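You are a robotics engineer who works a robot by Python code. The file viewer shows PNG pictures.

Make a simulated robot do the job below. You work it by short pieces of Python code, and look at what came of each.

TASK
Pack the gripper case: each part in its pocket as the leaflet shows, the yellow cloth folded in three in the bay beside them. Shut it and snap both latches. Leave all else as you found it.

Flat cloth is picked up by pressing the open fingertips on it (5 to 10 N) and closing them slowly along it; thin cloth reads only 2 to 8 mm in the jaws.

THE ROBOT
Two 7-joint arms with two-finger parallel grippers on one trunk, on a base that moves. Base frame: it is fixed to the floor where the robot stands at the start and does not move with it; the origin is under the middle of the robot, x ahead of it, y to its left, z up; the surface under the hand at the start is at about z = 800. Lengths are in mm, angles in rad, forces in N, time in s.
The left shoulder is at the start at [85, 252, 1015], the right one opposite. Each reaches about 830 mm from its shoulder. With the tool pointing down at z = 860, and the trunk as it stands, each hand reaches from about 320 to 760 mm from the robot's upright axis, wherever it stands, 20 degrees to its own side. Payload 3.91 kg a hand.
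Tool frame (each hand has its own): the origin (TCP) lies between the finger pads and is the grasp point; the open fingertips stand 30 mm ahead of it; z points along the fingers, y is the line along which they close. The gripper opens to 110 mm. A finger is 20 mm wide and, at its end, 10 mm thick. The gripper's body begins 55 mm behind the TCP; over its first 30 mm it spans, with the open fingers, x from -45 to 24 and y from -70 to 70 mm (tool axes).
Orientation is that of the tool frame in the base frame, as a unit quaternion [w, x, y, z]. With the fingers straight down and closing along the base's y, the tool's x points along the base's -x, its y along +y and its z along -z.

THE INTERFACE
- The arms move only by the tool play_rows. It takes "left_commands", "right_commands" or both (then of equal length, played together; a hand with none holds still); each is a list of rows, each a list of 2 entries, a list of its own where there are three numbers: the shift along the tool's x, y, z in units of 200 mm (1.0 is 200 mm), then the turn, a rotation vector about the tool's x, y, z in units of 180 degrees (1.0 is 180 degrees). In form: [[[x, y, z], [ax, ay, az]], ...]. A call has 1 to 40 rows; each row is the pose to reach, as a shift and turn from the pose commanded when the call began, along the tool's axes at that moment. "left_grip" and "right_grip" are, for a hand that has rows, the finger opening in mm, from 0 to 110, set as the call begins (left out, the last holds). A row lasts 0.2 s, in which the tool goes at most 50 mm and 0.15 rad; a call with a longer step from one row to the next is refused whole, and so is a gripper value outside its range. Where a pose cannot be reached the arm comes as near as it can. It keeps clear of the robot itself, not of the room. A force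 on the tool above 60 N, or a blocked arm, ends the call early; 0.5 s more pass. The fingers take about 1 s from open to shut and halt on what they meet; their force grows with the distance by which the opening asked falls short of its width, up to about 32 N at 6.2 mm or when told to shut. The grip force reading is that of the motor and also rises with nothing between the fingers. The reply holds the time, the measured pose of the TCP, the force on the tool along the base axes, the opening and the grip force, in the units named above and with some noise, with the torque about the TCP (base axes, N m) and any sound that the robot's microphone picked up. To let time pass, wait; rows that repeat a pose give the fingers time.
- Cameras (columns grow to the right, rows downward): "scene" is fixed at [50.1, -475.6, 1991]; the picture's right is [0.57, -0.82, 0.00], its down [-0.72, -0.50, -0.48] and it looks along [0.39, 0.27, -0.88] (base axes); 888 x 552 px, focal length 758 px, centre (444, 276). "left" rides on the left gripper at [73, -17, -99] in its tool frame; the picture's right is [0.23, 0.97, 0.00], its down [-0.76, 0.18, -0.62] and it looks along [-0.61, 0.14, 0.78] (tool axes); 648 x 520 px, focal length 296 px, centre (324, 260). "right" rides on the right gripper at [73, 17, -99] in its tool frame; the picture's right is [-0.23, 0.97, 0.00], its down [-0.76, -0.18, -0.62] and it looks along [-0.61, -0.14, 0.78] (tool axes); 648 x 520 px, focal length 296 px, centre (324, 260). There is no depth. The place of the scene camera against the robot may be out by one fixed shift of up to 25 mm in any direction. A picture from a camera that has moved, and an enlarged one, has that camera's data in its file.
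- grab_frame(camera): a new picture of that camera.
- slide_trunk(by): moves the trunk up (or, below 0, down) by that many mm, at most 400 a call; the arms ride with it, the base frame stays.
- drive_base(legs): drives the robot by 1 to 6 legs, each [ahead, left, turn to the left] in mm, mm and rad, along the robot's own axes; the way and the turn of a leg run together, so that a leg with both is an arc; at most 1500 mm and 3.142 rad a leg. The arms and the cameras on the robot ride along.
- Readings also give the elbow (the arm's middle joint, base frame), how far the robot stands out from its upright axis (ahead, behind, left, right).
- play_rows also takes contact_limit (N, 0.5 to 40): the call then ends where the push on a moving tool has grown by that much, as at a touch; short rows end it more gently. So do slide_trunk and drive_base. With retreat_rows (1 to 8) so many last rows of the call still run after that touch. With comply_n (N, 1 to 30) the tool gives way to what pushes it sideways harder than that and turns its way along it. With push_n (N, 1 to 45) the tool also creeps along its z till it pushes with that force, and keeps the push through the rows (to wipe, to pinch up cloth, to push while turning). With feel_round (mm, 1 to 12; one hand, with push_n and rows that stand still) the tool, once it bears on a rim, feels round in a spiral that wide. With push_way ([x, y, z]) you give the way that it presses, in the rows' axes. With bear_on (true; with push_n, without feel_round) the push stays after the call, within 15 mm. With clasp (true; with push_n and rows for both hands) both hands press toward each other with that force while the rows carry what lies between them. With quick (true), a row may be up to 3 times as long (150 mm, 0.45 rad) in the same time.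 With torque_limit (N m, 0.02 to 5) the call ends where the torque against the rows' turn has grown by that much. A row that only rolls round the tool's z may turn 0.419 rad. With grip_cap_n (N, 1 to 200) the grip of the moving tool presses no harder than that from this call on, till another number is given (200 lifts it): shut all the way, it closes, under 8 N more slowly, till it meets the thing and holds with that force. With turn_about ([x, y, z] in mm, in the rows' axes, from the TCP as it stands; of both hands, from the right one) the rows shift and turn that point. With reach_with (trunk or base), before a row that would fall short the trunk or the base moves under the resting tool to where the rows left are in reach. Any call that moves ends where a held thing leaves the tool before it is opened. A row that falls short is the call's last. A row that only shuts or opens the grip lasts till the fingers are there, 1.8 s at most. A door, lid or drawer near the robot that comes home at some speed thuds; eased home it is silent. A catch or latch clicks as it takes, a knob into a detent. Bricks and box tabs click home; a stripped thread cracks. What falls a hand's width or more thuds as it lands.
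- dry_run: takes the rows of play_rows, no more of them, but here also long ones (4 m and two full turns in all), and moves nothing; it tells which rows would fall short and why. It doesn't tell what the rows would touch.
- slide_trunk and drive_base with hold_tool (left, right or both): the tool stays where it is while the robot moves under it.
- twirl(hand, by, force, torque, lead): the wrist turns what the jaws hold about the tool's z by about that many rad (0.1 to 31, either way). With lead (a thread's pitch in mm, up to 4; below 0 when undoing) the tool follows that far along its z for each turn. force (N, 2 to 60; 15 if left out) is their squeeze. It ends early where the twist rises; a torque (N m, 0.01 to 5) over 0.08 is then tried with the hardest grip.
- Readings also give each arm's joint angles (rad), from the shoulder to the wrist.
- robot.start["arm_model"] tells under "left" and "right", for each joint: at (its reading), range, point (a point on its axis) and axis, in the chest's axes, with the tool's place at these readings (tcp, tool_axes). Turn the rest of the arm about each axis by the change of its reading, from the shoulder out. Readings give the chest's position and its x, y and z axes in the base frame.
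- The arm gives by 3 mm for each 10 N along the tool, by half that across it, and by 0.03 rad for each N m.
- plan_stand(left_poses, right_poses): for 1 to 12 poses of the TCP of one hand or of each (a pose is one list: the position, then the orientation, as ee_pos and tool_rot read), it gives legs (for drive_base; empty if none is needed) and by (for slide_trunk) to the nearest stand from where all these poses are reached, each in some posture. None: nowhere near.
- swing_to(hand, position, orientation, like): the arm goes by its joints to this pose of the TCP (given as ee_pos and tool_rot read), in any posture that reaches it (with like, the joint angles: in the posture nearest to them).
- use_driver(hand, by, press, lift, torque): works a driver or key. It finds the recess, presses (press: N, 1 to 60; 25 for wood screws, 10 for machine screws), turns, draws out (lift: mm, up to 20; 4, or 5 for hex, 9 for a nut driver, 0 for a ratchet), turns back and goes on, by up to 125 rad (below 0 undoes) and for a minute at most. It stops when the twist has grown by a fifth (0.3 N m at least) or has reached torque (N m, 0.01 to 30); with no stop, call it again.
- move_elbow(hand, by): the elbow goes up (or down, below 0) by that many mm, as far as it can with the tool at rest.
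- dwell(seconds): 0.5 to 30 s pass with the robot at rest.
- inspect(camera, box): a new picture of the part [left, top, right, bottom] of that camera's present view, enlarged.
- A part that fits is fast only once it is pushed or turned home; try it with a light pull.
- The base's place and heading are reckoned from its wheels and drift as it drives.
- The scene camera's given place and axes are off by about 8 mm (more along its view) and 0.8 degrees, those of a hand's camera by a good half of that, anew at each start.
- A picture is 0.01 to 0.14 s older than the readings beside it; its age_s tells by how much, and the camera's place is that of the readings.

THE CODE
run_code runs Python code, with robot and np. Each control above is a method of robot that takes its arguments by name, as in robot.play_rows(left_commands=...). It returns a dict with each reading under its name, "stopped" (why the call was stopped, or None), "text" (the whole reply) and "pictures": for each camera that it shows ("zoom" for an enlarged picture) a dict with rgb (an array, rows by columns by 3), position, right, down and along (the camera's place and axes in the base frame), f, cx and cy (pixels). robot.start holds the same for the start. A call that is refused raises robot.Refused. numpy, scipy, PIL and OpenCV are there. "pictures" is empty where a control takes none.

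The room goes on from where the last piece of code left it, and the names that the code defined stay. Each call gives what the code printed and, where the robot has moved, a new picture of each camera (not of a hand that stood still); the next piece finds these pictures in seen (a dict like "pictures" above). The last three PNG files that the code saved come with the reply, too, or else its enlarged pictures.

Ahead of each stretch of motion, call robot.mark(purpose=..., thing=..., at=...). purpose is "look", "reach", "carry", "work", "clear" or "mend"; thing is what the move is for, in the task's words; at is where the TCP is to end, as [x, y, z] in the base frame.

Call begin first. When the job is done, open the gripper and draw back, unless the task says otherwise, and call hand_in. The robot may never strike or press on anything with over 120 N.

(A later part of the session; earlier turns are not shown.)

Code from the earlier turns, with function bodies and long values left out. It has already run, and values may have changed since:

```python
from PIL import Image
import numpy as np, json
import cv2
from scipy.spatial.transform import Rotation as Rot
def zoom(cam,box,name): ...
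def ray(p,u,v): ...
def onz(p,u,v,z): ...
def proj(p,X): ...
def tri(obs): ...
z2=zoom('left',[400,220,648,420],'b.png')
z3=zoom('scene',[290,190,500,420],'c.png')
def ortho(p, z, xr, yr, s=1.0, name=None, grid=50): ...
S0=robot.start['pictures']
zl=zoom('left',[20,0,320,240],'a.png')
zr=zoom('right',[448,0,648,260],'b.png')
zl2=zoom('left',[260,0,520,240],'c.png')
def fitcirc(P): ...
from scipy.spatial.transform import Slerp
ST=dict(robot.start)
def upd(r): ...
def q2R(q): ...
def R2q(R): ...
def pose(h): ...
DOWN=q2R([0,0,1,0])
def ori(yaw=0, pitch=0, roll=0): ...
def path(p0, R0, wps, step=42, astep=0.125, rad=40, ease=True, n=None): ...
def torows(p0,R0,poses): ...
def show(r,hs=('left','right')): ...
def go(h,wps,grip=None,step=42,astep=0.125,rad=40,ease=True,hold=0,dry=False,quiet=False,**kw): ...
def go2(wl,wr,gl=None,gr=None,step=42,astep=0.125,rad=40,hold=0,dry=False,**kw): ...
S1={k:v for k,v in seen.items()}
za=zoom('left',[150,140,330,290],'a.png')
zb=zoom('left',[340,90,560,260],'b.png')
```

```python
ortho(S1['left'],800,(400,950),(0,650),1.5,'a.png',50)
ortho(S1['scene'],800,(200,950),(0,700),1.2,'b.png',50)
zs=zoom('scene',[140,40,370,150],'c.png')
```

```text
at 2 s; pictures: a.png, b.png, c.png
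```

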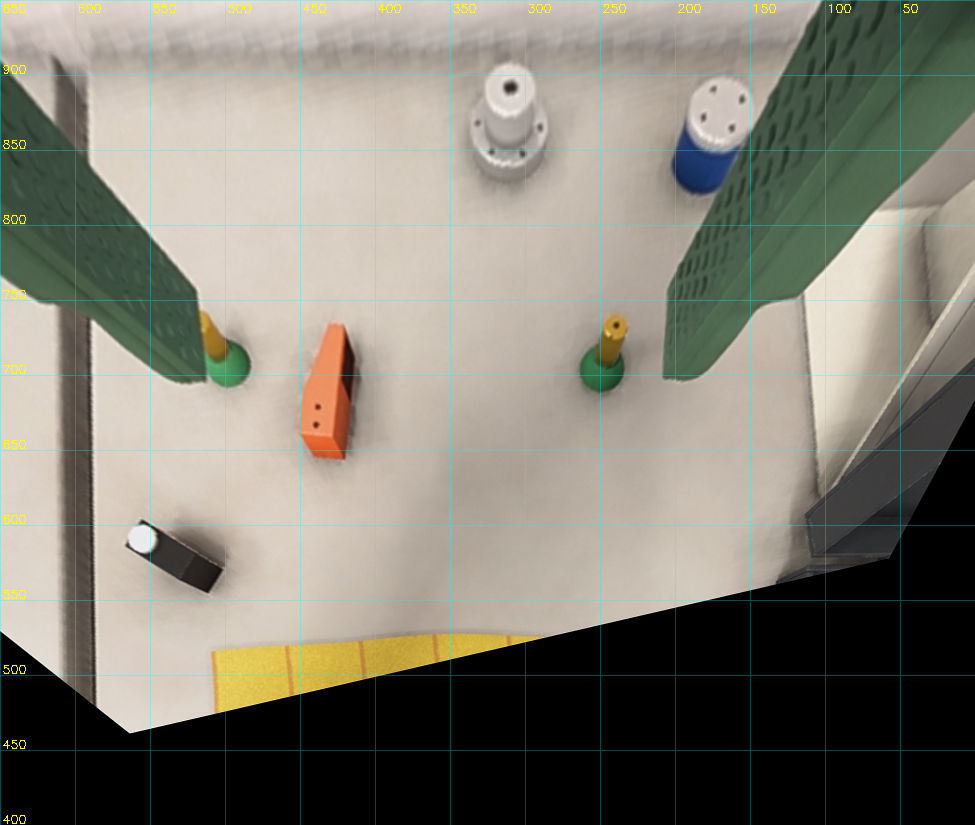

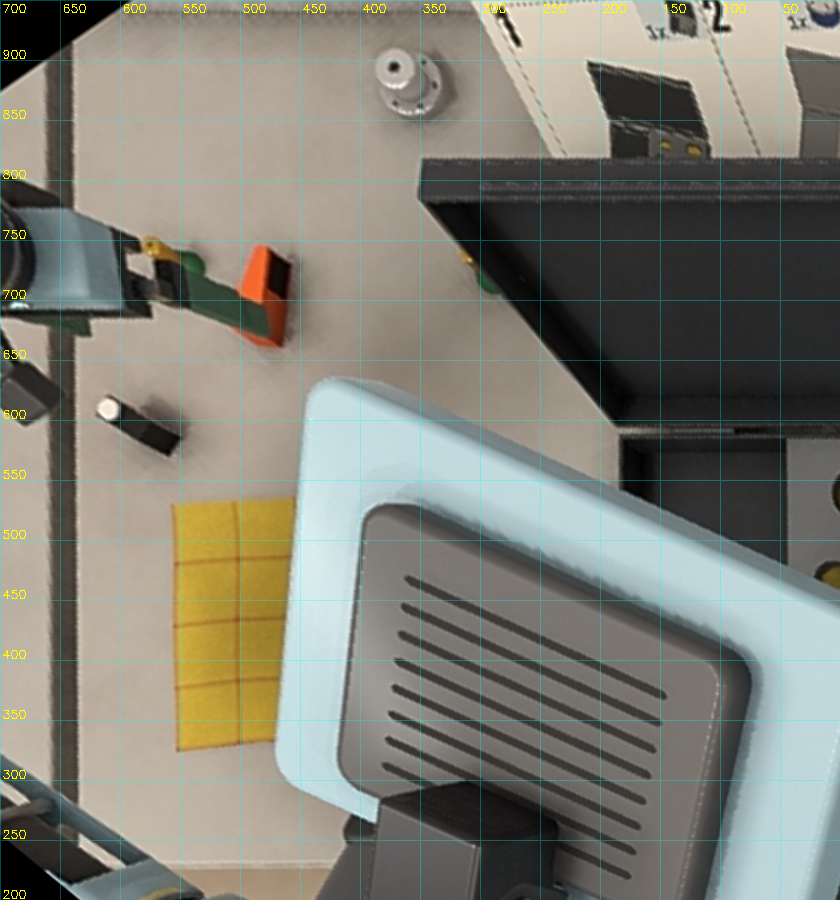

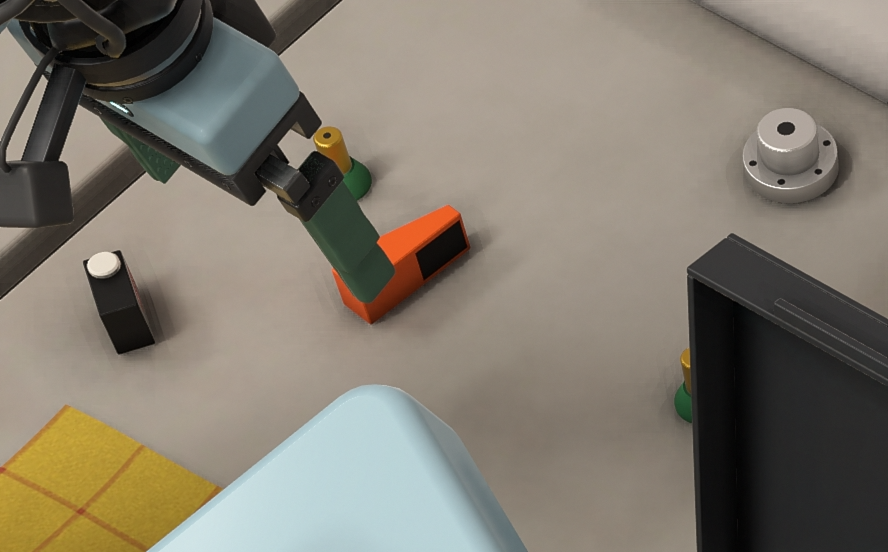

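```python
from scipy.optimize import least_squares
AM=robot.start['arm_model']
def fk(h,q,allp=False):
    m=AM[h]; R=np.eye(3); t=np.zeros(3); pts=[]
    for i in range(7):
        p=np.array(m['point'][i]); a=np.array(m['axis'][i]); a=a/np.linalg.norm(a)
        pts.append(R@p+t)
        th=q[i]-m['at'][i]; K=np.array([[0,-a[2],a[1]],[a[2],0,-a[0]],[-a[1],a[0],0]])
        Ri=np.eye(3)+np.sin(th)*K+(1-np.cos(th))*K@K
        t=R@(p-Ri@p)+t; R=R@Ri
    P=R@np.array(m['tcp'])+t; A=R@np.array(m['tool_axes']).T
    return (P,A,pts) if allp else (P,A)
def chest(dx=0,dy=0,dth=0,dz=0):
    C=np.array(ST['chest position'],float); A=np.array(ST['chest axes']).T
    b=np.array([*ST['robot x, y, heading'][:2],0]); Z=Rot.from_euler('z',dth,degrees=True).as_matrix()
    return b+Z@(C-b)+[dx,dy,dz], Z@A
C,A=chest(); P,Tl,pts=fk('left',ST['left_joint angles'],True); print(C+A@P, ST['left_ee_pos'], C+A@pts[3], ST['left_elbow'], np.round(A@Tl,3))
def ik(h,p,R,ch,q0=None,tries=1):
    C,A=ch; pt=A.T@(np.array(p,float)-C); Rt=A.T@R.as_matrix(); rg=np.array(AM[h]['range']); mid=rg.mean(1); half=(rg[:,1]-rg[:,0])/2
    def f(q):
        P,T=fk(h,q); return np.r_[(P-pt)/10, Rot.from_matrix(T@Rt.T).as_rotvec()*30, 0.25*((q-mid)/half)**5]
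    best=None; rs=np.random.RandomState(0)
    for k in range(tries):
        x0=np.array(ST[h+'_joint angles'] if q0 is None else q0) if k==0 else mid+half*rs.uniform(-.8,.8,7)
        s=least_squares(f,np.clip(x0,rg[:,0]+1e-3,rg[:,1]-1e-3),bounds=(rg[:,0],rg[:,1]),max_nfev=60)
        if best is None or s.cost<best.cost: best=s
    q=best.x; P,T,pts=fk(h,q,True)
    return dict(err=round(float(np.linalg.norm(P-pt)),1),aerr=round(float(np.degrees(Rot.from_matrix(T@Rt.T).magnitude())),1),q=np.round(q,2),elb=np.round(C+A@pts[3]))
tests={'cyl':([840,183,850],ori(0,18)),'fl':([853,312,850],ori(0,18)),'Pcyl':([517,-58,858],ori(-20,18)),'Pfl':([517,-158,858],ori(-30,18)),
'cup2':([705,499,855],ori(20,10)),'Pcup':([450,-100,860],ori(-20,10)),'Psens':([450,-160,860],ori(-90,0)),'Psens0':([450,-160,860],ori(0,0))}
for st in [(0,0,0),(120,0,0),(80,0,-15),(120,0,-15)]:
    print(st)
    for k,(p,R) in tests.items(): print('  ',k,ik('left',p,R,chest(*st)))
```

```text
[ 560.20008579  342.35479306 1030.11889045] [558.8, 340.7, 1031.3] [ 287.94004016  506.06046935 1097.42776265] [288.1, 503.6, 1097.7] [[-0.979  0.007  0.205]
 [ 0.007  1.    -0.001]
 [-0.205  0.001 -0.979]]
(0, 0, 0)
   cyl {'err': 41.8, 'aerr': 4.7, 'q': array([ 2.18, -0.01, -1.44,  0.19, -1.77,  1.21, -2.93]), 'elb': array([ 418.,  220., 1020.])}
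   fl {'err': 51.8, 'aerr': 6.1, 'q': array([ 2.2 ,  0.23, -1.64,  0.33, -1.57,  1.16, -3.  ]), 'elb': array([ 416.,  301., 1021.])}
   Pcyl {'err': 0.0, 'aerr': 0.0, 'q': array([ 2.31,  0.13, -1.64,  1.66, -1.74,  1.39, -1.93]), 'elb': array([ 417.,  267., 1055.])}
   Pfl {'err': 0.0, 'aerr': 0.0, 'q': array([ 2.27, -0.15, -1.61,  1.34, -1.73,  1.36, -2.15]), 'elb': array([ 409.,  175., 1044.])}
   cup2 {'err': 0.1, 'aerr': 0.0, 'q': array([ 2.24,  0.63, -1.61,  0.52, -1.59,  1.44, -2.9 ]), 'elb': array([ 372.,  425., 1030.])}
   Pcup {'err': 0.0, 'aerr': 0.0, 'q': array([ 2.35, -0.01, -1.64,  1.65, -1.58,  1.44, -1.82]), 'elb': array([ 414.,  219., 1068.])}
   Psens {'err': 25.0, 'aerr': 5.5, 'q': array([ 2.24, -0.2 , -1.52,  1.43, -1.57,  1.6 , -3.  ]), 'elb': array([ 406.,  158., 1034.])}
   Psens0 {'err': 0.0, 'aerr': 0.0, 'q': array([ 2.33, -0.24, -1.64,  1.26, -1.4 ,  1.52, -1.64]), 'elb': array([ 398.,  144., 1061.])}
(120, 0, 0)
   cyl {'err': 0.0, 'aerr': 0.0, 'q': array([ 2.24,  0.39, -1.64,  1.08, -1.71,  1.32, -2.43]), 'elb': array([ 524.,  353., 1032.])}
   fl {'err': 0.0, 'aerr': 0.0, 'q': array([ 2.23,  0.57, -1.62,  0.99, -1.65,  1.29, -2.71]), 'elb': array([ 501.,  409., 1028.])}
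   Pcyl {'err': 0.0, 'aerr': 0.0, 'q': array([ 2.37,  0.11, -1.65,  2.03, -1.74,  1.44, -1.54]), 'elb': array([ 534.,  260., 1075.])}
   Pfl {'err': 0.0, 'aerr': 0.0, 'q': array([ 2.33, -0.15, -1.61,  1.72, -1.75,  1.42, -1.76]), 'elb': array([ 527.,  173., 1061.])}
   cup2 {'err': 0.0, 'aerr': 0.0, 'q': array([ 2.25,  1.14, -1.59,  1.42, -1.65,  1.48, -2.51]), 'elb': array([ 371.,  543., 1026.])}
   Pcup {'err': 0.0, 'aerr': 0.0, 'q': array([ 2.39, -0.08, -1.61,  1.97, -1.57,  1.46, -1.44]), 'elb': array([ 528.,  198., 1082.])}
   Psens {'err': 0.0, 'aerr': 0.0, 'q': array([ 2.32, -0.25, -1.57,  1.64, -1.44,  1.53, -2.82]), 'elb': array([ 517.,  141., 1059.])}
   Psens0 {'err': 0.0, 'aerr': 0.0, 'q': array([ 2.37, -0.25, -1.6 ,  1.64, -1.4 ,  1.48, -1.26]), 'elb': array([ 515.,  141., 1072.])}
(80, 0, -15)
   cyl {'err': 0.0, 'aerr': 0.0, 'q': array([ 2.23,  0.79, -1.62,  1.25, -1.74,  1.34, -2.4 ]), 'elb': array([ 531.,  363., 1027.])}
   fl {'err': 0.0, 'aerr': 0.0, 'q': array([ 2.23,  0.96, -1.6 ,  1.13, -1.69,  1.31, -2.69]), 'elb': array([ 503.,  413., 1024.])}
   Pcyl {'err': 0.0, 'aerr': 0.0, 'q': array([ 2.37,  0.44, -1.68,  2.18, -1.76,  1.47, -1.48]), 'elb': array([ 556.,  254., 1072.])}
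   Pfl {'err': 0.0, 'aerr': 0.0, 'q': array([ 2.35,  0.18, -1.66,  1.89, -1.75,  1.43, -1.67]), 'elb': array([ 553.,  166., 1067.])}
   cup2 {'err': 0.0, 'aerr': 0.0, 'q': array([ 2.08,  1.49, -1.38,  1.45, -1.68,  1.51, -2.57]), 'elb': array([ 369.,  526., 1015.])}
   Pcup {'err': 0.0, 'aerr': 0.0, 'q': array([ 2.4 ,  0.24, -1.65,  2.12, -1.58,  1.47, -1.35]), 'elb': array([ 553.,  187., 1083.])}
   Psens {'err': 0.0, 'aerr': 0.0, 'q': array([ 2.33,  0.08, -1.6 ,  1.81, -1.43,  1.52, -2.73]), 'elb': array([ 547.,  133., 1062.])}
   Psens0 {'err': 0.0, 'aerr': 0.0, 'q': array([ 2.38,  0.07, -1.65,  1.81, -1.4 ,  1.47, -1.16]), 'elb': array([ 544.,  133., 1077.])}
(120, 0, -15)
   cyl {'err': 0.0, 'aerr': 0.0, 'q': array([ 2.23,  0.89, -1.61,  1.47, -1.78,  1.37, -2.27]), 'elb': array([ 555.,  393., 1027.])}
   fl {'err': 0.0, 'aerr': 0.0, 'q': array([ 2.21,  1.08, -1.57,  1.37, -1.73,  1.33, -2.58]), 'elb': array([ 516.,  446., 1021.])}
   Pcyl {'err': 0.0, 'aerr': 0.0, 'q': array([ 2.4 ,  0.39, -1.68,  2.27, -1.74,  1.49, -1.33]), 'elb': array([ 595.,  237., 1081.])}
   Pfl {'err': 0.0, 'aerr': 0.0, 'q': array([ 2.37,  0.13, -1.66,  1.97, -1.74,  1.44, -1.54]), 'elb': array([ 589.,  152., 1074.])}
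   cup2 {'err': 0.1, 'aerr': 0.0, 'q': array([ 0.94,  1.7 , -0.37,  1.62, -1.55,  1.38, -2.52]), 'elb': array([ 370.,  539., 1054.])}
   Pcup {'err': 0.0, 'aerr': 0.0, 'q': array([ 2.41,  0.17, -1.64,  2.19, -1.57,  1.48, -1.21]), 'elb': array([ 589.,  165., 1089.])}
   Psens {'err': 0.0, 'aerr': 0.0, 'q': array([ 2.34,  0.03, -1.6 ,  1.89, -1.42,  1.5 , -2.6 ]), 'elb': array([ 581.,  119., 1068.])}
   Psens0 {'err': 0.0, 'aerr': 0.0, 'q': array([ 2.38,  0.03, -1.63,  1.89, -1.4 ,  1.46, -1.04]), 'elb': array([ 579.,  119., 1079.])}
at 2 s; pictures: none, as the robot has not moved
```

```python
print('cup1 top',tri([(z2,103,204),(za,281,182)]))
print('fing hole1',tri([(z2,444,181),(zb,151,286)]))
print('fing hole2',tri([(z2,430,194),(zb,138,307)]))
print('fing base corner',tri([(z2,411,139),(zb,129,228)]))
print('fing top corner',tri([(z2,466,177),(zb,182,281)]))
print('fing tip',tri([(z2,355,251),(zb,77,396)]))
zlid=zoom('scene',[300,70,530,300],'a.png')
zr2=zoom('right',[300,245,390,310],'b.png')
zs2=zoom('scene',[570,300,630,370],'c.png')
```

```text
cup1 top (array([703.19280963, 248.73260223, 833.98203464]), [array([-0.2,  1.5]), array([ 0.4, -2.5])])
fing hole1 (array([648.60867053, 429.30576416, 827.85064933]), [array([-0.3,  1.2]), array([ 0.6, -1.8])])
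fing hole2 (array([658.44171427, 427.88256923, 828.72314   ]), [array([-0.3,  1.1]), array([ 0.5, -1.6])])
fing base corner (array([641.35083711, 419.760099  , 803.06594364]), [array([-0.4,  1.2]), array([ 0.6, -1.9])])
fing top corner (array([643.85260848, 439.95181294, 827.15148218]), [array([-0.4,  1.5]), array([ 0.7, -2.2])])
fing tip (array([711.13812191, 420.85383435, 826.85213951]), [array([0. , 0.2]), array([ 0.1, -0.3])])
at 2 s; pictures: a.png, b.png, c.png
```

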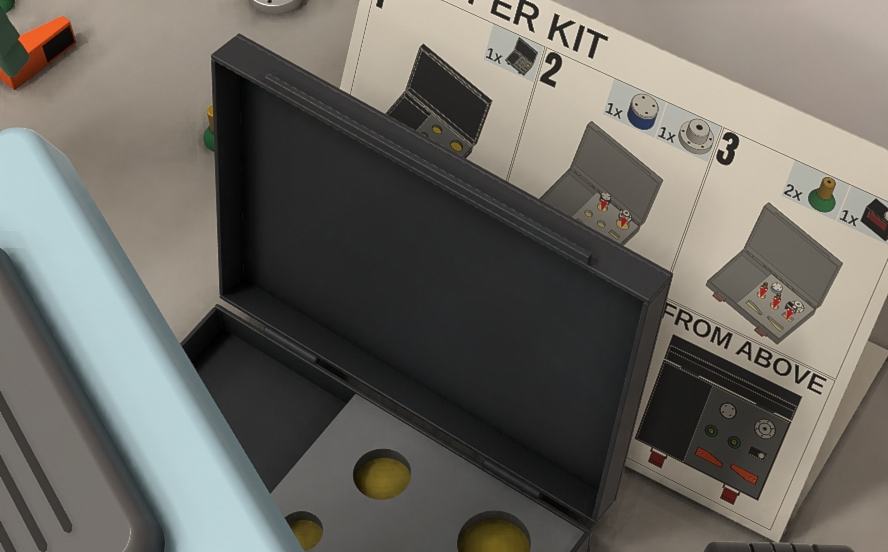

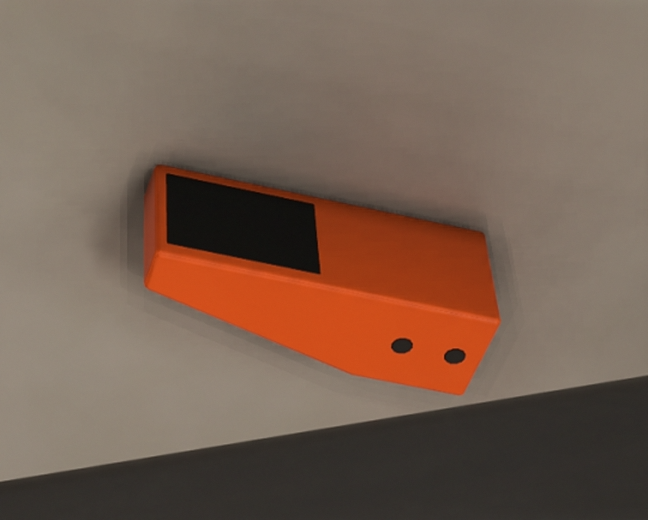

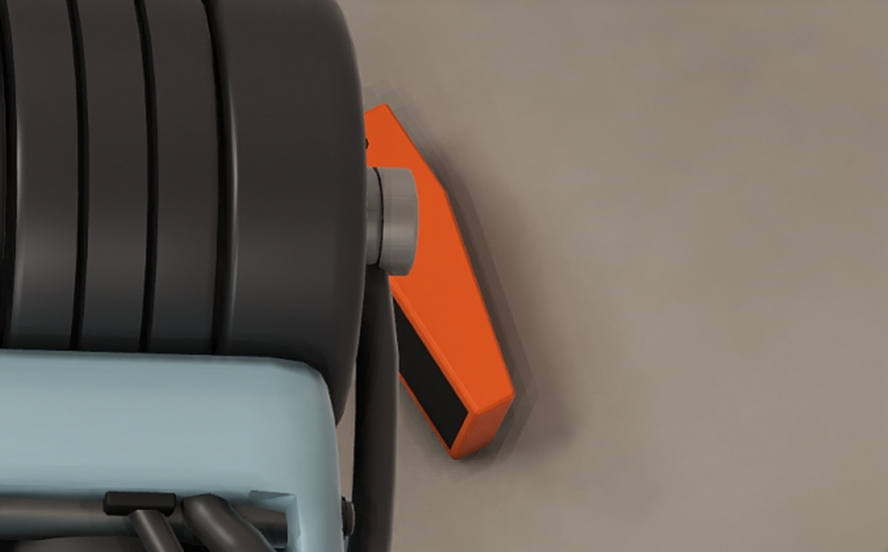

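```python
OBS=[]; STAND=0
def add(view,cam,pts,stand=None,sig=None):
    v={k:view[k] for k in('position','right','down','along','f','cx','cy')}
    for n,(u,w) in pts.items(): OBS.append((v,cam,STAND if stand is None else stand,n,u,w))
def corr(v,cam,d,sd=None):
    M=np.array([v['right'],v['down'],v['along']],float).T
    U,_,Vt=np.linalg.svd(M); M=U@Vt
    M2=M@Rot.from_rotvec(d[3:]).as_matrix(); p=np.array(v['position'],float)+M@d[:3]
    if sd is not None and cam!='scene':
        Z=Rot.from_euler('z',sd[2]).as_matrix(); c=np.array([500,0,0.]); p=c+Z@(p-c)+[sd[0],sd[1],0]; M2=Z@M2
    o=dict(v); o.update(position=p,right=M2[:,0],down=M2[:,1],along=M2[:,2]); return o
CAL={'scene':np.zeros(6),'left':np.zeros(6),'right':np.zeros(6)}; SD={0:np.zeros(3)}; PT={}
ZC={}  # point -> name of a shared height
ZV={'table':800.,'foam':824.}
def BA(verbose=True):
    names=sorted({o[3] for o in OBS}); stands=sorted({o[2] for o in OBS}-{0}); zs=sorted(set(ZC.values()))
    for n in names:
        if n not in PT:
            ob=[(corr(o[0],o[1],CAL[o[1]]),o[4],o[5]) for o in OBS if o[3]==n]
            PT[n]=onz(*ob[0],ZV[ZC[n]]) if n in ZC else tri(ob)[0]
    x0=np.r_[CAL['scene'],CAL['left'],CAL['right'],np.ravel([SD.get(s,np.zeros(3)) for s in stands]),[ZV[z] for z in zs],np.ravel([PT[n] for n in names])]
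    def un(x):
        c={'scene':x[:6],'left':x[6:12],'right':x[12:18]}; i=18; sd={0:np.zeros(3)}
        for s in stands: sd[s]=x[i:i+3]; i+=3
        zv=dict(zip(zs,x[i:i+len(zs)])); i+=len(zs)
        return c,sd,zv,dict(zip(names,x[i:].reshape(-1,3)))
    def res(x,det=False):
        c,sd,zv,P=un(x); r=[]; cache={}
        for v,cam,s,n,u,w in OBS:
            if id(v) not in cache: cache[id(v)]=corr(v,cam,c[cam],sd[s])
            vv=cache[id(v)]; dist=np.linalg.norm(P[n]-vv['position'])
            e=(proj(vv,P[n])-[u,w])/v['f']*dist   # mm
            r.append(e/(1.0 if cam=='scene' else 0.3+dist*0.001))
        if det: return r
        pr=[c['scene']/[20,20,20,.014,.014,.014],c['left']/[3,3,3,.007,.007,.007],c['right']/[3,3,3,.007,.007,.007]]+[sd[s]/[5,5,.01] for s in stands]
        pr.append([(P[n][2]-zv[ZC[n]])/0.4 for n in names if n in ZC])
        if 'table' in zv: pr.append([(zv['table']-TABLE[0])/TABLE[1]])
        return np.r_[np.ravel(r),np.concatenate(pr)]
    s=least_squares(res,x0,x_scale='jac',loss='soft_l1',f_scale=2)
    c,sd,zv,P=un(s.x); CAL.update(c); SD.update(sd); ZV.update(zv); PT.update(P)
    if verbose:
        for k in c: print(k,np.round(c[k][:3],1),np.round(np.degrees(c[k][3:]),2))
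        print({k:np.round(v,3) for k,v in sd.items()},{k:round(v,1) for k,v in zv.items()})
        r=res(s.x,True)
        for n in names: print(n,np.round(P[n],1),[round(float(np.linalg.norm(e)),1) for e,o in zip(r,OBS) if o[3]==n])
TABLE=[800,3]
add(z2,'left',{'c1':(103,204),'c2':(484,273),'fh1':(444,181),'fh2':(430,194),'fbase':(411,139),'ftip':(355,251)})
add(za,'left',{'c1':(281,182),'fl':(433,459)})
add(zb,'left',{'fh1':(151,286),'fh2':(138,307),'fbase':(129,228),'ftip':(77,396),'btn':(524,184),'sb1':(486,57),'sb2':(428,97)})
add(zs,'scene',{'c2':(327,135),'fl':(786,128),'btn':(103,264),'fbase':(371,324),'ftip':(450,205),'sb1':(118,354),'sb2':(155,344),'clFL':(67,405)})
add(S1['left'],'left',{'clFL':(532.5,60.5)})
add(zl,'left',{'foamBR':(112,253),'foamBL':(565,350),'lidBR':(102,275),'hingeRL':(327,315),'hingeRR':(210,290)})
add(zl2,'left',{'lidBL':(343,425),'baseBL':(346,414),'clFR':(503,367)})
add(zr,'right',{'foamBR':(387,448),'sBR':(455,264),'sFR':(466,215),'sFL':(568,192),'sBL':(551,243),'fBR':(490,98),'fFR':(507,24),'hingeRR':(450,447),'hingeRL':(549,430)})
add(z3,'scene',{'foamBR':(633,243),'foamBL':(403,107),'sBR':(526,340),'sFR':(509,362),'sFL':(459,329),'sBL':(477,308),'fBR':(471,417),'fFR':(451,442)})
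add(zlid,'scene',{'lidBL':(220,297),'baseBL':(217,305)})
add(zr2,'right',{'rtip':(145,288),'rw':(464,395),'rtb':(160,165)})
add(zs2,'scene',{'rtip':(516,395),'rw':(387,103),'rtb':(456,461)})
for n in('fbase','sb1','sb2','clFL','clFR','rtb'): ZC[n]='table'
for n in('foamBR','foamBL','sBR','sFR','sFL','sBL','fBR','fFR'): ZC[n]='foam'
OBS=[o for o in OBS if o[3] not in('lidBR',)]
BA()
```

```text
scene [13.7 22.2 27.7] [-0.1   0.07  0.1 ]
left [-1.2 -0.7  3.4] [ 0.08 -0.12  0.41]
right [ 0.9  2.  -5.9] [0.12 0.33 0.08]
{0: array([0., 0., 0.])} {'foam': np.float64(832.8), 'table': np.float64(799.4)}
baseBL [557.7 127.5 835. ] [0.1, 0.2]
btn [578.4 525.9 836.8] [0.1, 0.2]
c1 [705.9 247.2 830. ] [0.2, 0.2]
c2 [708.1 496.6 833. ] [0.6, 0.9]
clFL [518.3 508.4 799.4] [0.3, 0.1]
clFR [528.1 212.6 799.4] [0.0]
fBR [ 390.4 -184.6  832.8] [0.5, 1.5]
fFR [ 367.3 -184.5  832.8] [0.1, 0.2]
fbase [645.1 419.3 799.4] [0.1, 0.2, 0.5]
fh1 [652.7 429.  824.1] [0.1, 0.0]
fh2 [662.5 427.5 824.9] [0.1, 0.1]
fl [852.6 309.3 826.5] [0.0, 0.0]
foamBL [555.   -2.2 832.8] [0.4, 0.8]
foamBR [ 555.4 -197.5  833. ] [0.8, 2.0, 4.2]
ftip [715.2 420.1 822.9] [0.9, 0.6, 0.5]
hingeRL [ 562.9 -110.2  833.1] [0.4, 0.4]
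hingeRR [ 563.4 -160.7  831.7] [0.2, 0.2]
lidBL [559.1 124.  846.1] [0.3, 0.5]
rtb [ 588.6 -433.3  799.4] [0.1, 0.1]
rtip [ 595.7 -437.8  826.2] [0.3, 0.4]
rw [ 639.4 -383.5  824.7] [0.2, 0.3]
sBL [ 455.8 -142.   832.8] [0.2, 0.7]
sBR [ 455.6 -182.8  832.8] [0.3, 0.6]
sFL [ 434.9 -141.7  832.8] [0.6, 1.2]
sFR [ 434.6 -182.9  832.8] [0.4, 0.7]
sb1 [557.1 510.7 799.4] [0.2, 0.4]
sb2 [573.  500.3 799.4] [0.3, 0.6]
at 2 s; pictures: none, as the robot has not moved
```

```python
OBS=[o for o in OBS if not(o[3]=='foamBR' and o[1]=='scene')]
BA(False); print(ZV,{k:np.round(v,3) for k,v in CAL.items()})
def C_(v,cam,stand=None): return corr(v,cam,CAL[cam],SD.get(STAND if stand is None else stand))
def ony(p,u,v,y):
    d=ray(p,u,v); o=np.array(p['position']); return o+d*(y-o[1])/d[1]
def onx(p,u,v,x):
    d=ray(p,u,v); o=np.array(p['position']); return o+d*(x-o[0])/d[0]
zl_=C_(zlid,'scene')
print('lid TL',ony(zl_,212,55,126),ony(zl_,239,34,126),'TR',ony(zl_,648,303,-202),ony(zl_,672,274,-202),'BR',ony(zl_,594,519,-202),ony(zl_,616,497,-202))
sc=C_(S1['scene'],'scene')
print('leaflet BR',onz(sc,553,295,800),'rear',onz(sc,600,215,800))
b=onz(sc,553,295,800); print('top R',ony(sc,621,142,b[1]))
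t=ony(sc,621,142,b[1]); print('top L',onz(sc,388,39,t[2]))
z3_=C_(z3,'scene'); print('case FR top',onz(z3_,446,498,835),'bottom',onz(z3_,446,517,800))
l1=C_(S1['left'],'left')
zf1=zoom('left',[150,145,230,225],'a.png'); zf2=zoom('left',[400,195,480,275],'b.png')
p,R=pose('left')
for zf,s,nm in((zf1,-1,'a.png'),(zf2,1,'b.png')):
    im=zf['rgb'].copy()
    for vv,col in((zf,(255,0,0)),(C_(zf,'left'),(0,0,255))):
        q=[proj(vv,p+R.apply(x)) for x in([10,s*55,0],[10,s*55,30],[-10,s*55,30],[-10,s*55,0])]
        cv2.polylines(im,[np.int32(q)],False,col,1)
    Image.fromarray(im).save(nm)
```

```text
{'table': np.float64(799.3050168740235), 'foam': np.float64(834.5389129383761)} {'scene': array([ 1.0614e+01,  2.0203e+01,  2.6502e+01, -3.0000e-03,  4.0000e-03,
        1.0000e-03]), 'left': array([-1.461e+00, -7.150e-01,  3.625e+00,  1.000e-03, -2.000e-03,
        7.000e-03]), 'right': array([ 1.061e+00,  2.101e+00, -6.937e+00,  1.000e-03,  7.000e-03,
        2.000e-03])}
lid TL [ 602.48707457  126.         1065.95766527] [ 629.07657256  126.         1061.47697309] TR [ 610.01986903 -202.         1050.74429566] [ 637.21208589 -202.         1049.14594452] BR [ 567.20990137 -202.          837.91432158] [ 596.29569131 -202.          825.78167782]
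leaflet BR [ 644.32686539 -307.95898263  800.        ] rear [ 833.32830506 -294.5084958   800.        ]
top R [ 759.06390057 -307.95898263 1096.72630941]
top L [ 730.33523575   85.46333665 1096.72630941]
case FR top [ 334.17644717 -204.66639317  835.        ] bottom [ 332.37706819 -203.67814199  800.        ]
at 2 s; pictures: a.png, b.png
```

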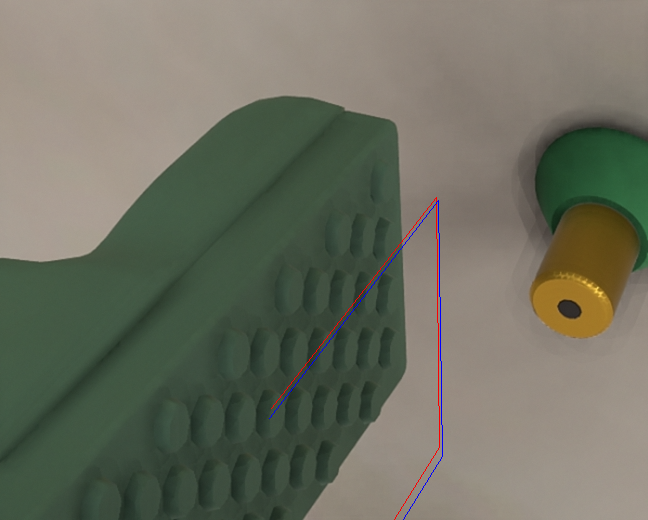

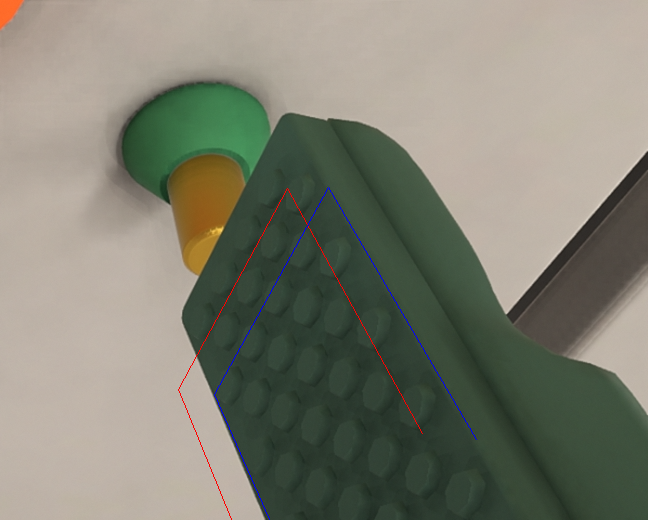

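```python
zg1=zoom('right',[180,205,260,285],'a.png'); zg2=zoom('right',[410,155,490,235],'b.png')
p,R=pose('right')
for zf,s,nm in((zg1,-1,'a.png'),(zg2,1,'b.png')):
    im=zf['rgb'].copy()
    for vv,col in((zf,(255,0,0)),(C_(zf,'right'),(0,0,255))):
        q=[proj(vv,p+R.apply(x)) for x in([10,s*55,0],[10,s*55,30],[-10,s*55,30],[-10,s*55,0])]
        cv2.polylines(im,[np.int32(q)],False,col,1)
    Image.fromarray(im).save(nm)
for h,z in(('left',zf1),('right',zg1)):
    p,R=pose(h); print(h,R.inv().apply(z['position']-p),[np.round(R.inv().apply(z[k]),4) for k in('right','down','along')])
for h in('left','right'):
    z=S0[h];p=np.array(robot.start[h+'_ee_pos']);R=q2R(robot.start[h+'_tool_rot']); print(h,R.inv().apply(z['position']-p),[np.round(R.inv().apply(z[k]),4) for k in('right','down','along')])
```

```text
left [ 73.06546635 -16.09647879 -96.81126482] [array([0.2283, 0.9736, 0.0016]), array([-0.7624,  0.1799, -0.6217]), array([-0.6055,  0.1407,  0.7832])]
right [ 74.402251    18.1        -98.94900225] [array([-2.277e-01,  9.738e-01, -7.000e-04]), array([-0.7618, -0.1787, -0.6227]), array([-0.6065, -0.1413,  0.7824])]
left [ 73.43685316 -18.35316315 -97.        ] [array([ 2.255e-01,  9.743e-01, -1.000e-04]), array([-0.7623,  0.1764, -0.6229]), array([-0.6068,  0.1405,  0.7823])]
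right [ 74.402051    18.1        -99.04900205] [array([-2.276e-01,  9.738e-01, -5.000e-04]), array([-0.762 , -0.1785, -0.6224]), array([-0.6062, -0.1413,  0.7827])]
at 2 s; pictures: a.png, b.png
```

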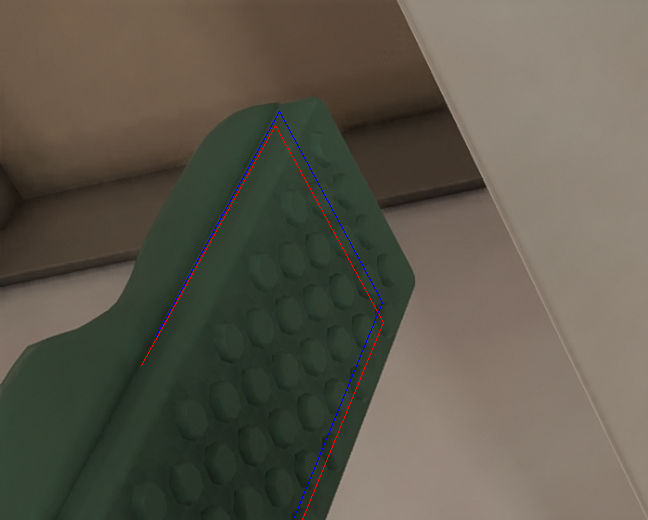

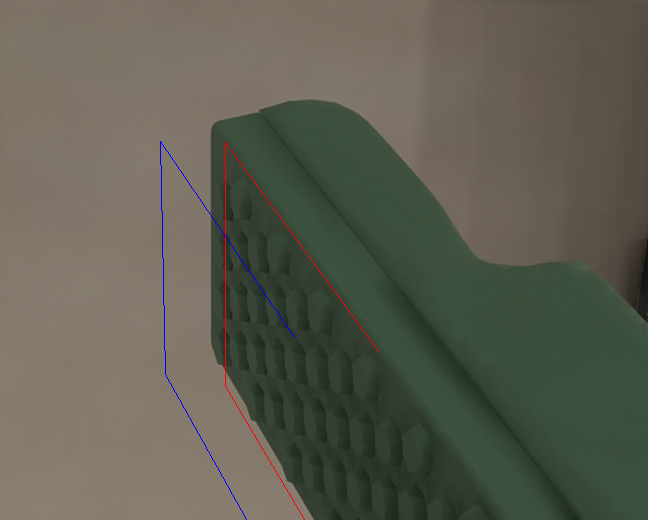

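```python
for i in range(3):
    r=robot.grab_frame(camera='left'); print(r.keys() if i==0 else '',r['pictures']['left']['position'],r['pictures']['left']['right'])
print(S1['left']['position'],zf1['position'],za['position'])
r=robot.dwell(seconds=0.5); print(r['left_ee_pos'],r['left_tool_rot'],r['right_ee_pos'],r['right_tool_rot'],r['robot x, y, heading'])
r=robot.grab_frame(camera='left'); print(r['pictures']['left']['position'],r['pictures']['left']['right'])
r=robot.grab_frame(camera='right'); print(r['pictures']['right']['position'],r['pictures']['right']['right'])
print(ST['left_ee_pos'],ST['left_tool_rot'],ST['right_ee_pos'],ST['right_tool_rot'],ST['robot x, y, heading'])
```

```text
dict_keys(['stopped', 'text', 'taken', 'pictures']) [ 467.2  325.1 1110.9] [-0.2172  0.9749 -0.0482]
 [ 467.2  325.1 1110.9] [-0.2172  0.9749 -0.0482]
 [ 467.2  325.1 1110.9] [-0.2172  0.9749 -0.0482]
[ 467.2  325.1 1110.9] [ 467.2  325.1 1110.9] [ 467.2  325.1 1110.9]
[558.8, 340.3, 1031.1] [0.104, 0.003, 0.995, 0.0] [407.8, -392.9, 1016.7] [0.001, 0.0, 1.0, 0.0] [1.0, 0.7, -0.003]
[ 466.9  324.7 1111.4] [-0.2175  0.9749 -0.0459]
[ 333.3 -374.8 1115.6] [2.276e-01 9.738e-01 9.000e-04]
[558.8, 340.7, 1031.3] [0.104, 0.003, 0.995, 0.0] [407.7, -392.9, 1016.9] [0.001, 0.0, 1.0, 0.0] [1.0, 0.7, -0.003]
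at 3 s; pictures: scene
```

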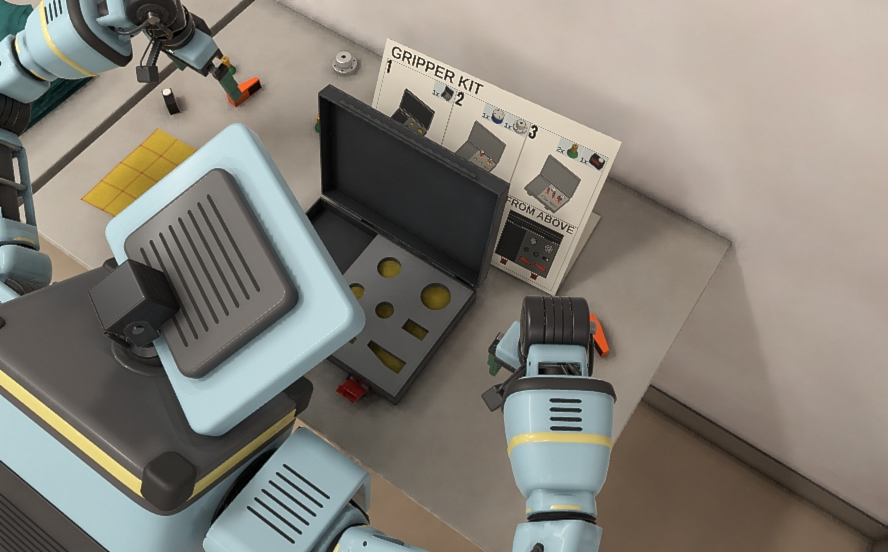

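```python
FIX=[]
def addfix(view,h,pts):
    p,R=pose(h); v={k:view[k] for k in('position','right','down','along','f','cx','cy')}
    for x,uv in pts: FIX.append((v,h,p+R.apply(x),uv))
addfix(zf1,'left',[([10,-55,30],(398,121)),([-10,-55,30],(406,372))]); addfix(zf2,'left',[([10,55,30],(285,112)),([-10,55,30],(181,319))])
addfix(zg1,'right',[([10,-55,30],(321,97)),([-10,-55,30],(416,280))]); addfix(zg2,'right',[([10,55,30],(211,122)),([-10,55,30],(212,358))])
def BA(verbose=True,only=None):
    names=sorted({o[3] for o in OBS}); stands=sorted({o[2] for o in OBS}-{0}); zs=sorted(set(ZC.values()))
    for n in names:
        if n not in PT:
            ob=[(corr(o[0],o[1],CAL[o[1]],SD.get(o[2])),o[4],o[5]) for o in OBS if o[3]==n]
            PT[n]=onz(*ob[0],ZV[ZC[n]]) if n in ZC else tri(ob)[0]
    x0=np.r_[CAL['scene'],CAL['left'],CAL['right'],np.ravel([SD.get(s,np.zeros(3)) for s in stands]),[ZV[z] for z in zs],np.ravel([PT[n] for n in names])]
    def un(x):
        c={'scene':x[:6],'left':x[6:12],'right':x[12:18]}; i=18; sd={0:np.zeros(3)}
        for s in stands: sd[s]=x[i:i+3]; i+=3
        zv=dict(zip(zs,x[i:i+len(zs)])); i+=len(zs)
        return c,sd,zv,dict(zip(names,x[i:].reshape(-1,3)))
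    def res(x,det=False):
        c,sd,zv,P=un(x); r=[]; cache={}
        for v,cam,s,n,u,w in OBS:
            if id(v) not in cache: cache[id(v)]=corr(v,cam,c[cam],sd[s])
            vv=cache[id(v)]; dist=np.linalg.norm(P[n]-vv['position'])
            e=(proj(vv,P[n])-[u,w])/v['f']*dist
            r.append(e/(1.0 if cam=='scene' else 0.5+dist*0.001))
        fx=[]
        for v,h,X,uv in FIX:
            vv=corr(v,h,c[h]); fx.append((proj(vv,X)-uv)/v['f']*160/1.0)
        if det: return r,fx
        pr=[c['scene']/[20,20,20,.014,.014,.014],c['left']/[3,3,3,.007,.007,.007],c['right']/[3,3,3,.007,.007,.007]]+[sd[s]/[5,5,.01] for s in stands]
        pr.append([(P[n][2]-zv[ZC[n]])/0.4 for n in names if n in ZC])
        if 'table' in zv: pr.append([(zv['table']-TABLE[0])/TABLE[1]])
        return np.r_[np.ravel(r),np.ravel(fx),np.concatenate(pr)]
    s=least_squares(res,x0,x_scale='jac',loss='soft_l1',f_scale=2)
    c,sd,zv,P=un(s.x); CAL.update(c); SD.update(sd); ZV.update(zv); PT.update(P)
    if verbose:
        for k in c: print(k,np.round(c[k][:3],1),np.round(np.degrees(c[k][3:]),2))
        print({k:np.round(v,3) for k,v in sd.items()},{k:round(float(v),1) for k,v in zv.items()})
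        r,fx=res(s.x,True); print('fix',np.round(fx,1).tolist())
        for n in names:
            if only is None or n in only: print(n,np.round(P[n],1),[round(float(np.linalg.norm(e)),1) for e,o in zip(r,OBS) if o[3]==n])
BA()
```

```text
scene [17.4 18.5 14.5] [-0.16  0.05  0.16]
left [1.6 5.2 3.7] [ 0.2  -0.26  0.43]
right [-2.   2.7 -6.6] [-0.28  0.28  0.22]
{0: array([0., 0., 0.])} {'foam': 831.0, 'table': 800.3}
fix [[-0.1, -0.3], [-0.1, 0.8], [0.5, 0.1], [0.0, 0.6], [-0.2, -0.3], [0.3, 0.5], [-0.3, -0.2], [-0.3, -0.4]]
baseBL [568.1 136.6 821.6] [0.1, 0.2]
btn [582.3 530.2 838.8] [0.1, 0.2]
c1 [709.6 249.7 832.8] [0.2, 0.1]
c2 [714.  501.7 833.6] [0.7, 0.9]
clFL [521.9 513.3 800.3] [0.2, 0.1]
clFR [532.5 216.7 800.3] [0.0]
fBR [ 392.9 -185.8  831. ] [0.6, 1.2]
fFR [ 369.7 -185.7  831. ] [0.1, 0.1]
fbase [649.8 423.1 800.3] [0.5, 0.1, 0.5]
fh1 [657.4 432.8 825.5] [0.2, 0.2]
fh2 [667.3 431.2 826.3] [0.2, 0.2]
fl [859.2 311.7 827.5] [0.2, 0.2]
foamBL [ 5.605e+02 -2.000e-01  8.309e+02] [1.1, 1.7]
foamBR [ 560.5 -198.1  831.2] [1.2, 1.0]
ftip [720.2 423.7 824.4] [0.6, 0.6, 0.2]
hingeRL [ 568.7 -109.6  831. ] [0.4, 0.3]
hingeRR [ 569.  -161.   829.8] [0.1, 0.1]
lidBL [569.9 133.3 832.6] [0.3, 0.3]
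rtb [ 592.  -437.7  800.3] [0.4, 0.4]
rtip [ 600.5 -442.4  825.2] [0.2, 0.2]
rw [ 644.2 -387.4  824.6] [0.1, 0.1]
sBL [ 459.4 -142.5  831. ] [0.2, 0.5]
sBR [ 459.  -183.8  831. ] [0.2, 0.4]
sFL [ 438.3 -142.1  830.9] [0.7, 1.1]
sFR [ 437.9 -183.9  831. ] [0.5, 0.8]
sb1 [561.1 515.5 800.3] [0.2, 0.4]
sb2 [577.1 504.9 800.3] [0.4, 0.6]
at 3 s; pictures: none, as the robot has not moved
```

```python
robot.mark(purpose='reach',thing='blue cylinder part',at=[559,340,1131])
r=upd(robot.slide_trunk(by=100)); show(r); print(r['chest position'],r['chest axes'],r['stands out'],r['trunk travel left (down, up)'])
tests={'cyl':([843,185,850],ori(0,18)),'fl':([859,312,848],ori(0,18)),'Pcyl':([520,-58,865],ori(-20,18)),'Pfl':([520,-158,865],ori(-20,18)),
'cup2':([714,501,855],ori(20,10)),'Pcup':([450,-100,865],ori(-20,10)),'Psens':([450,-160,865],ori(-90,0)),'Psens0':([450,-160,865],ori(0,0))}
for st in [(110,0,0),(140,0,0),(100,0,-12)]:
    print(st)
    for k,(p,R) in tests.items(): print('  ',k,ik('left',p,R,chest(*st)))
```

```text
t 4.7 stopped None
left [ 561.9  338.8 1129.2] ypr [-0.3 11.8  0. ] F [-0.6, 0.0, 0.2] T [-0.04, -0.01, 0.0] gap 109.9 0.0 elb [306.6, 489.3, 1149.2] q [2.183, 0.852, -1.091, 1.527, -1.662, 1.972, -2.506]
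right [ 407.7 -393.2 1115.4] ypr [ 0. -0.  0.] F [0.1, -0.2, 0.7] T [-0.03, 0.0, 0.01] gap 110.1 0.0 elb [127.7, -527.6, 1293.7] q [0.335, 2.142, 0.419, 1.927, 2.168, -1.557, 0.522]
[51.8, 0.4, 1120.7] [[0.8748, 0.0001, -0.4844], [0.0, 1.0, 0.0001], [0.4844, -0.0001, 0.8748]] [593.0, 299.0, 562.0, 606.0] [-375.0, 139.0]
(110, 0, 0)
   cyl {'err': 0.0, 'aerr': 0.0, 'q': array([ 1.98,  0.27, -1.68,  0.79, -1.71,  1.15, -2.57]), 'elb': array([ 506.,  311., 1077.])}
   fl {'err': 0.1, 'aerr': 0.0, 'q': array([ 1.96,  0.38, -1.63,  0.6 , -1.62,  1.12, -2.9 ]), 'elb': array([ 497.,  349., 1072.])}
   Pcyl {'err': 0.0, 'aerr': 0.0, 'q': array([ 2.1 ,  0.11, -1.79,  1.94, -1.95,  1.34, -1.59]), 'elb': array([ 513.,  260., 1112.])}
   Pfl {'err': 0.0, 'aerr': 0.0, 'q': array([ 2.01, -0.17, -1.71,  1.61, -1.95,  1.41, -1.66]), 'elb': array([ 501.,  166., 1086.])}
   cup2 {'err': 0.0, 'aerr': 0.0, 'q': array([ 1.97,  1.01, -1.62,  1.21, -1.67,  1.27, -2.58]), 'elb': array([ 379.,  519., 1088.])}
   Pcup {'err': 0.0, 'aerr': 0.0, 'q': array([ 2.08, -0.07, -1.76,  1.9 , -1.8 ,  1.41, -1.49]), 'elb': array([ 509.,  201., 1108.])}
   Psens {'err': 0.0, 'aerr': 0.0, 'q': array([ 2.03, -0.24, -1.7 ,  1.57, -1.61,  1.45, -2.9 ]), 'elb': array([ 495.,  143., 1093.])}
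   Psens0 {'err': 0.0, 'aerr': 0.0, 'q': array([ 2.01, -0.24, -1.68,  1.57, -1.64,  1.48, -1.33]), 'elb': array([ 494.,  144., 1086.])}
(140, 0, 0)
   cyl {'err': 0.0, 'aerr': 0.0, 'q': array([ 2.  ,  0.38, -1.69,  1.05, -1.77,  1.16, -2.41]), 'elb': array([ 528.,  349., 1082.])}
   fl {'err': 0.0, 'aerr': 0.0, 'q': array([ 1.98,  0.54, -1.68,  0.93, -1.67,  1.11, -2.71]), 'elb': array([ 508.,  398., 1080.])}
   Pcyl {'err': 0.0, 'aerr': 0.0, 'q': array([ 2.11,  0.09, -1.81,  2.02, -1.96,  1.36, -1.49]), 'elb': array([ 543.,  252., 1116.])}
   Pfl {'err': 0.0, 'aerr': 0.0, 'q': array([ 2.02, -0.19, -1.72,  1.69, -1.96,  1.44, -1.57]), 'elb': array([ 530.,  161., 1087.])}
   cup2 {'err': 0.0, 'aerr': 0.0, 'q': array([ 1.89,  1.11, -1.5 ,  1.37, -1.73,  1.31, -2.52]), 'elb': array([ 380.,  538., 1080.])}
   Pcup {'err': 0.0, 'aerr': 0.0, 'q': array([ 2.08, -0.1 , -1.76,  1.97, -1.81,  1.42, -1.39]), 'elb': array([ 538.,  191., 1108.])}
   Psens {'err': 0.0, 'aerr': 0.0, 'q': array([ 2.02, -0.26, -1.7 ,  1.64, -1.63,  1.46, -2.8 ]), 'elb': array([ 523.,  138., 1091.])}
   Psens0 {'err': 0.0, 'aerr': 0.0, 'q': array([ 2.  , -0.26, -1.68,  1.64, -1.65,  1.49, -1.24]), 'elb': array([ 522.,  139., 1084.])}
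(100, 0, -12)
   cyl {'err': 0.0, 'aerr': 0.0, 'q': array([ 1.99,  0.67, -1.67,  1.14, -1.78,  1.16, -2.4 ]), 'elb': array([ 531.,  353., 1083.])}
   fl {'err': 0.0, 'aerr': 0.0, 'q': array([ 1.97,  0.82, -1.65,  0.99, -1.67,  1.11, -2.71]), 'elb': array([ 509.,  399., 1082.])}
   Pcyl {'err': 0.0, 'aerr': 0.0, 'q': array([ 2.11,  0.35, -1.82,  2.1 , -1.98,  1.38, -1.45]), 'elb': array([ 554.,  249., 1116.])}
   Pfl {'err': 0.0, 'aerr': 0.0, 'q': array([ 2.1 ,  0.06, -1.79,  1.78, -1.91,  1.37, -1.48]), 'elb': array([ 545.,  153., 1113.])}
   cup2 {'err': 0.0, 'aerr': 0.0, 'q': array([ 1.85,  1.36, -1.51,  1.37, -1.68,  1.26, -2.55]), 'elb': array([ 380.,  525., 1091.])}
   Pcup {'err': 0.0, 'aerr': 0.0, 'q': array([ 2.13,  0.14, -1.81,  2.06, -1.8 ,  1.38, -1.33]), 'elb': array([ 550.,  181., 1123.])}
   Psens {'err': 0.0, 'aerr': 0.0, 'q': array([ 2.09, -0.01, -1.75,  1.74, -1.58,  1.39, -2.75]), 'elb': array([ 538.,  130., 1112.])}
   Psens0 {'err': 0.0, 'aerr': 0.0, 'q': array([ 2.09, -0.01, -1.75,  1.74, -1.59,  1.4 , -1.18]), 'elb': array([ 538.,  131., 1109.])}
at 5 s; pictures: scene, right, left
```

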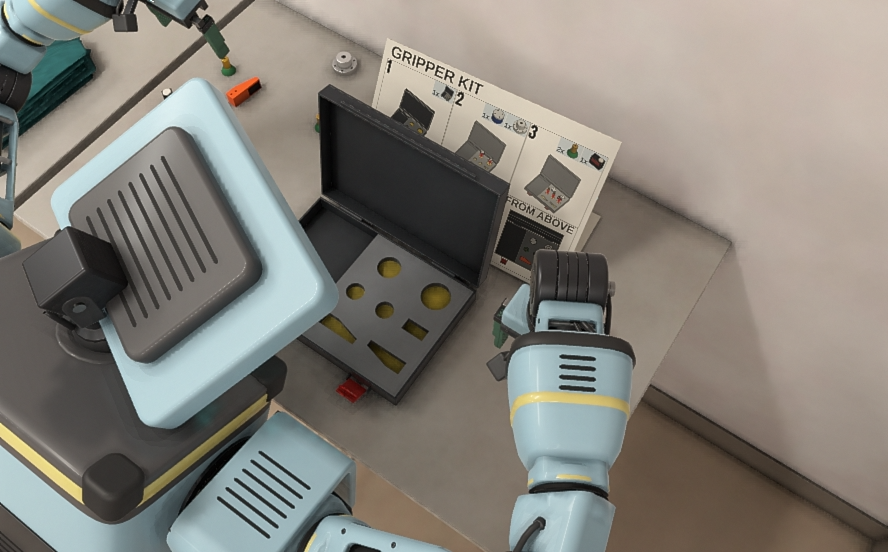

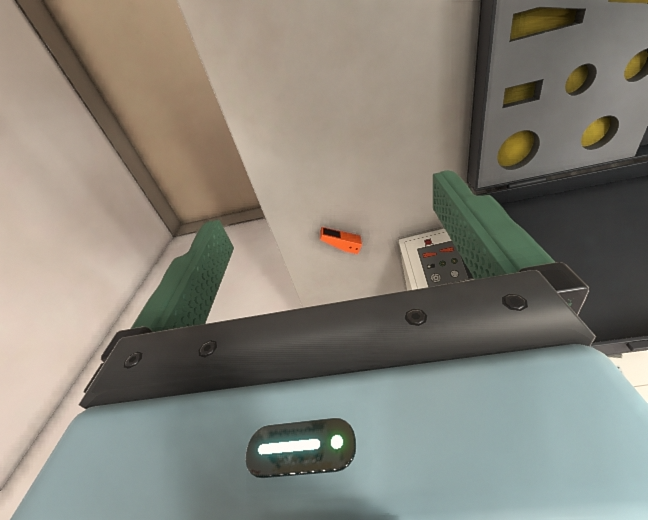

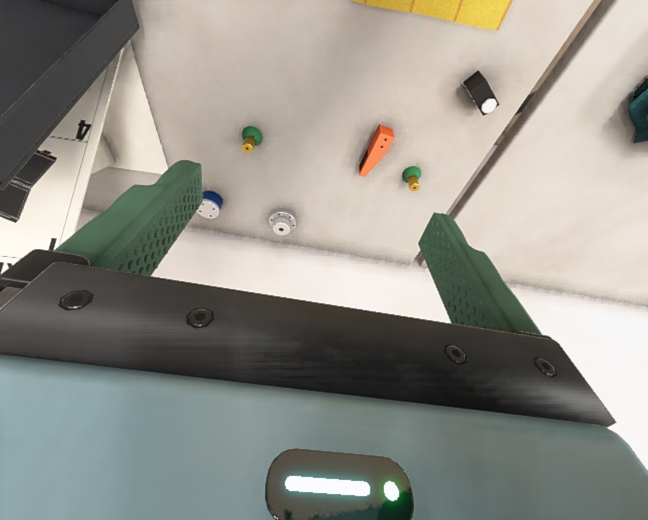

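```python
S2=dict(seen)
y1=zoom('scene',[310,240,470,385],'a.png')
y2=zoom('right',[490,0,648,180],'b.png')
y3=zoom('left',[185,115,315,245],'c.png')
```

```text
at 5 s; pictures: a.png, b.png, c.png
```

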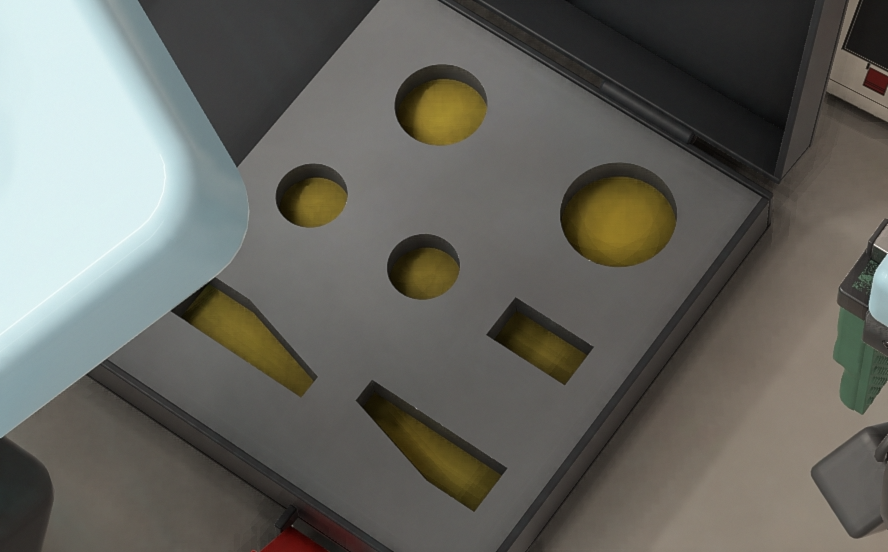

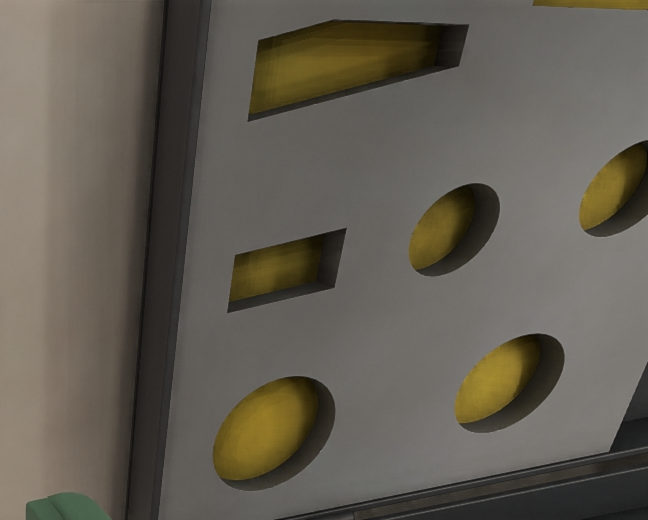

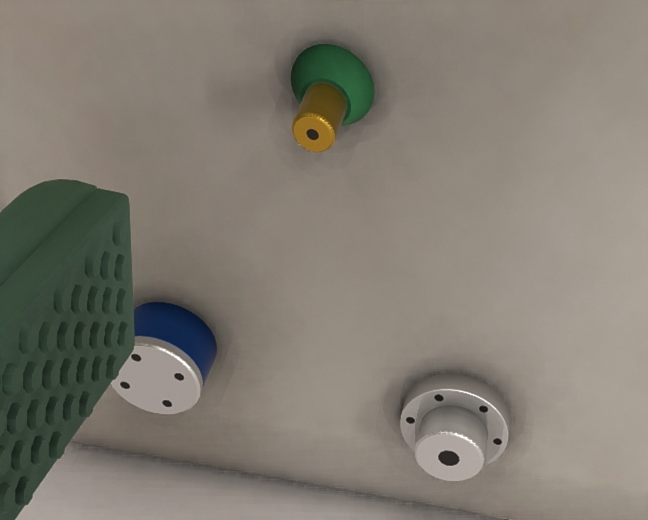

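```python
y4=zoom('left',[345,55,515,205],'a.png')
y5=zoom('scene',[320,360,410,415],'b.png')
y6=zoom('left',[0,0,170,260],'c.png')
```

```text
at 5 s; pictures: a.png, b.png, c.png
```

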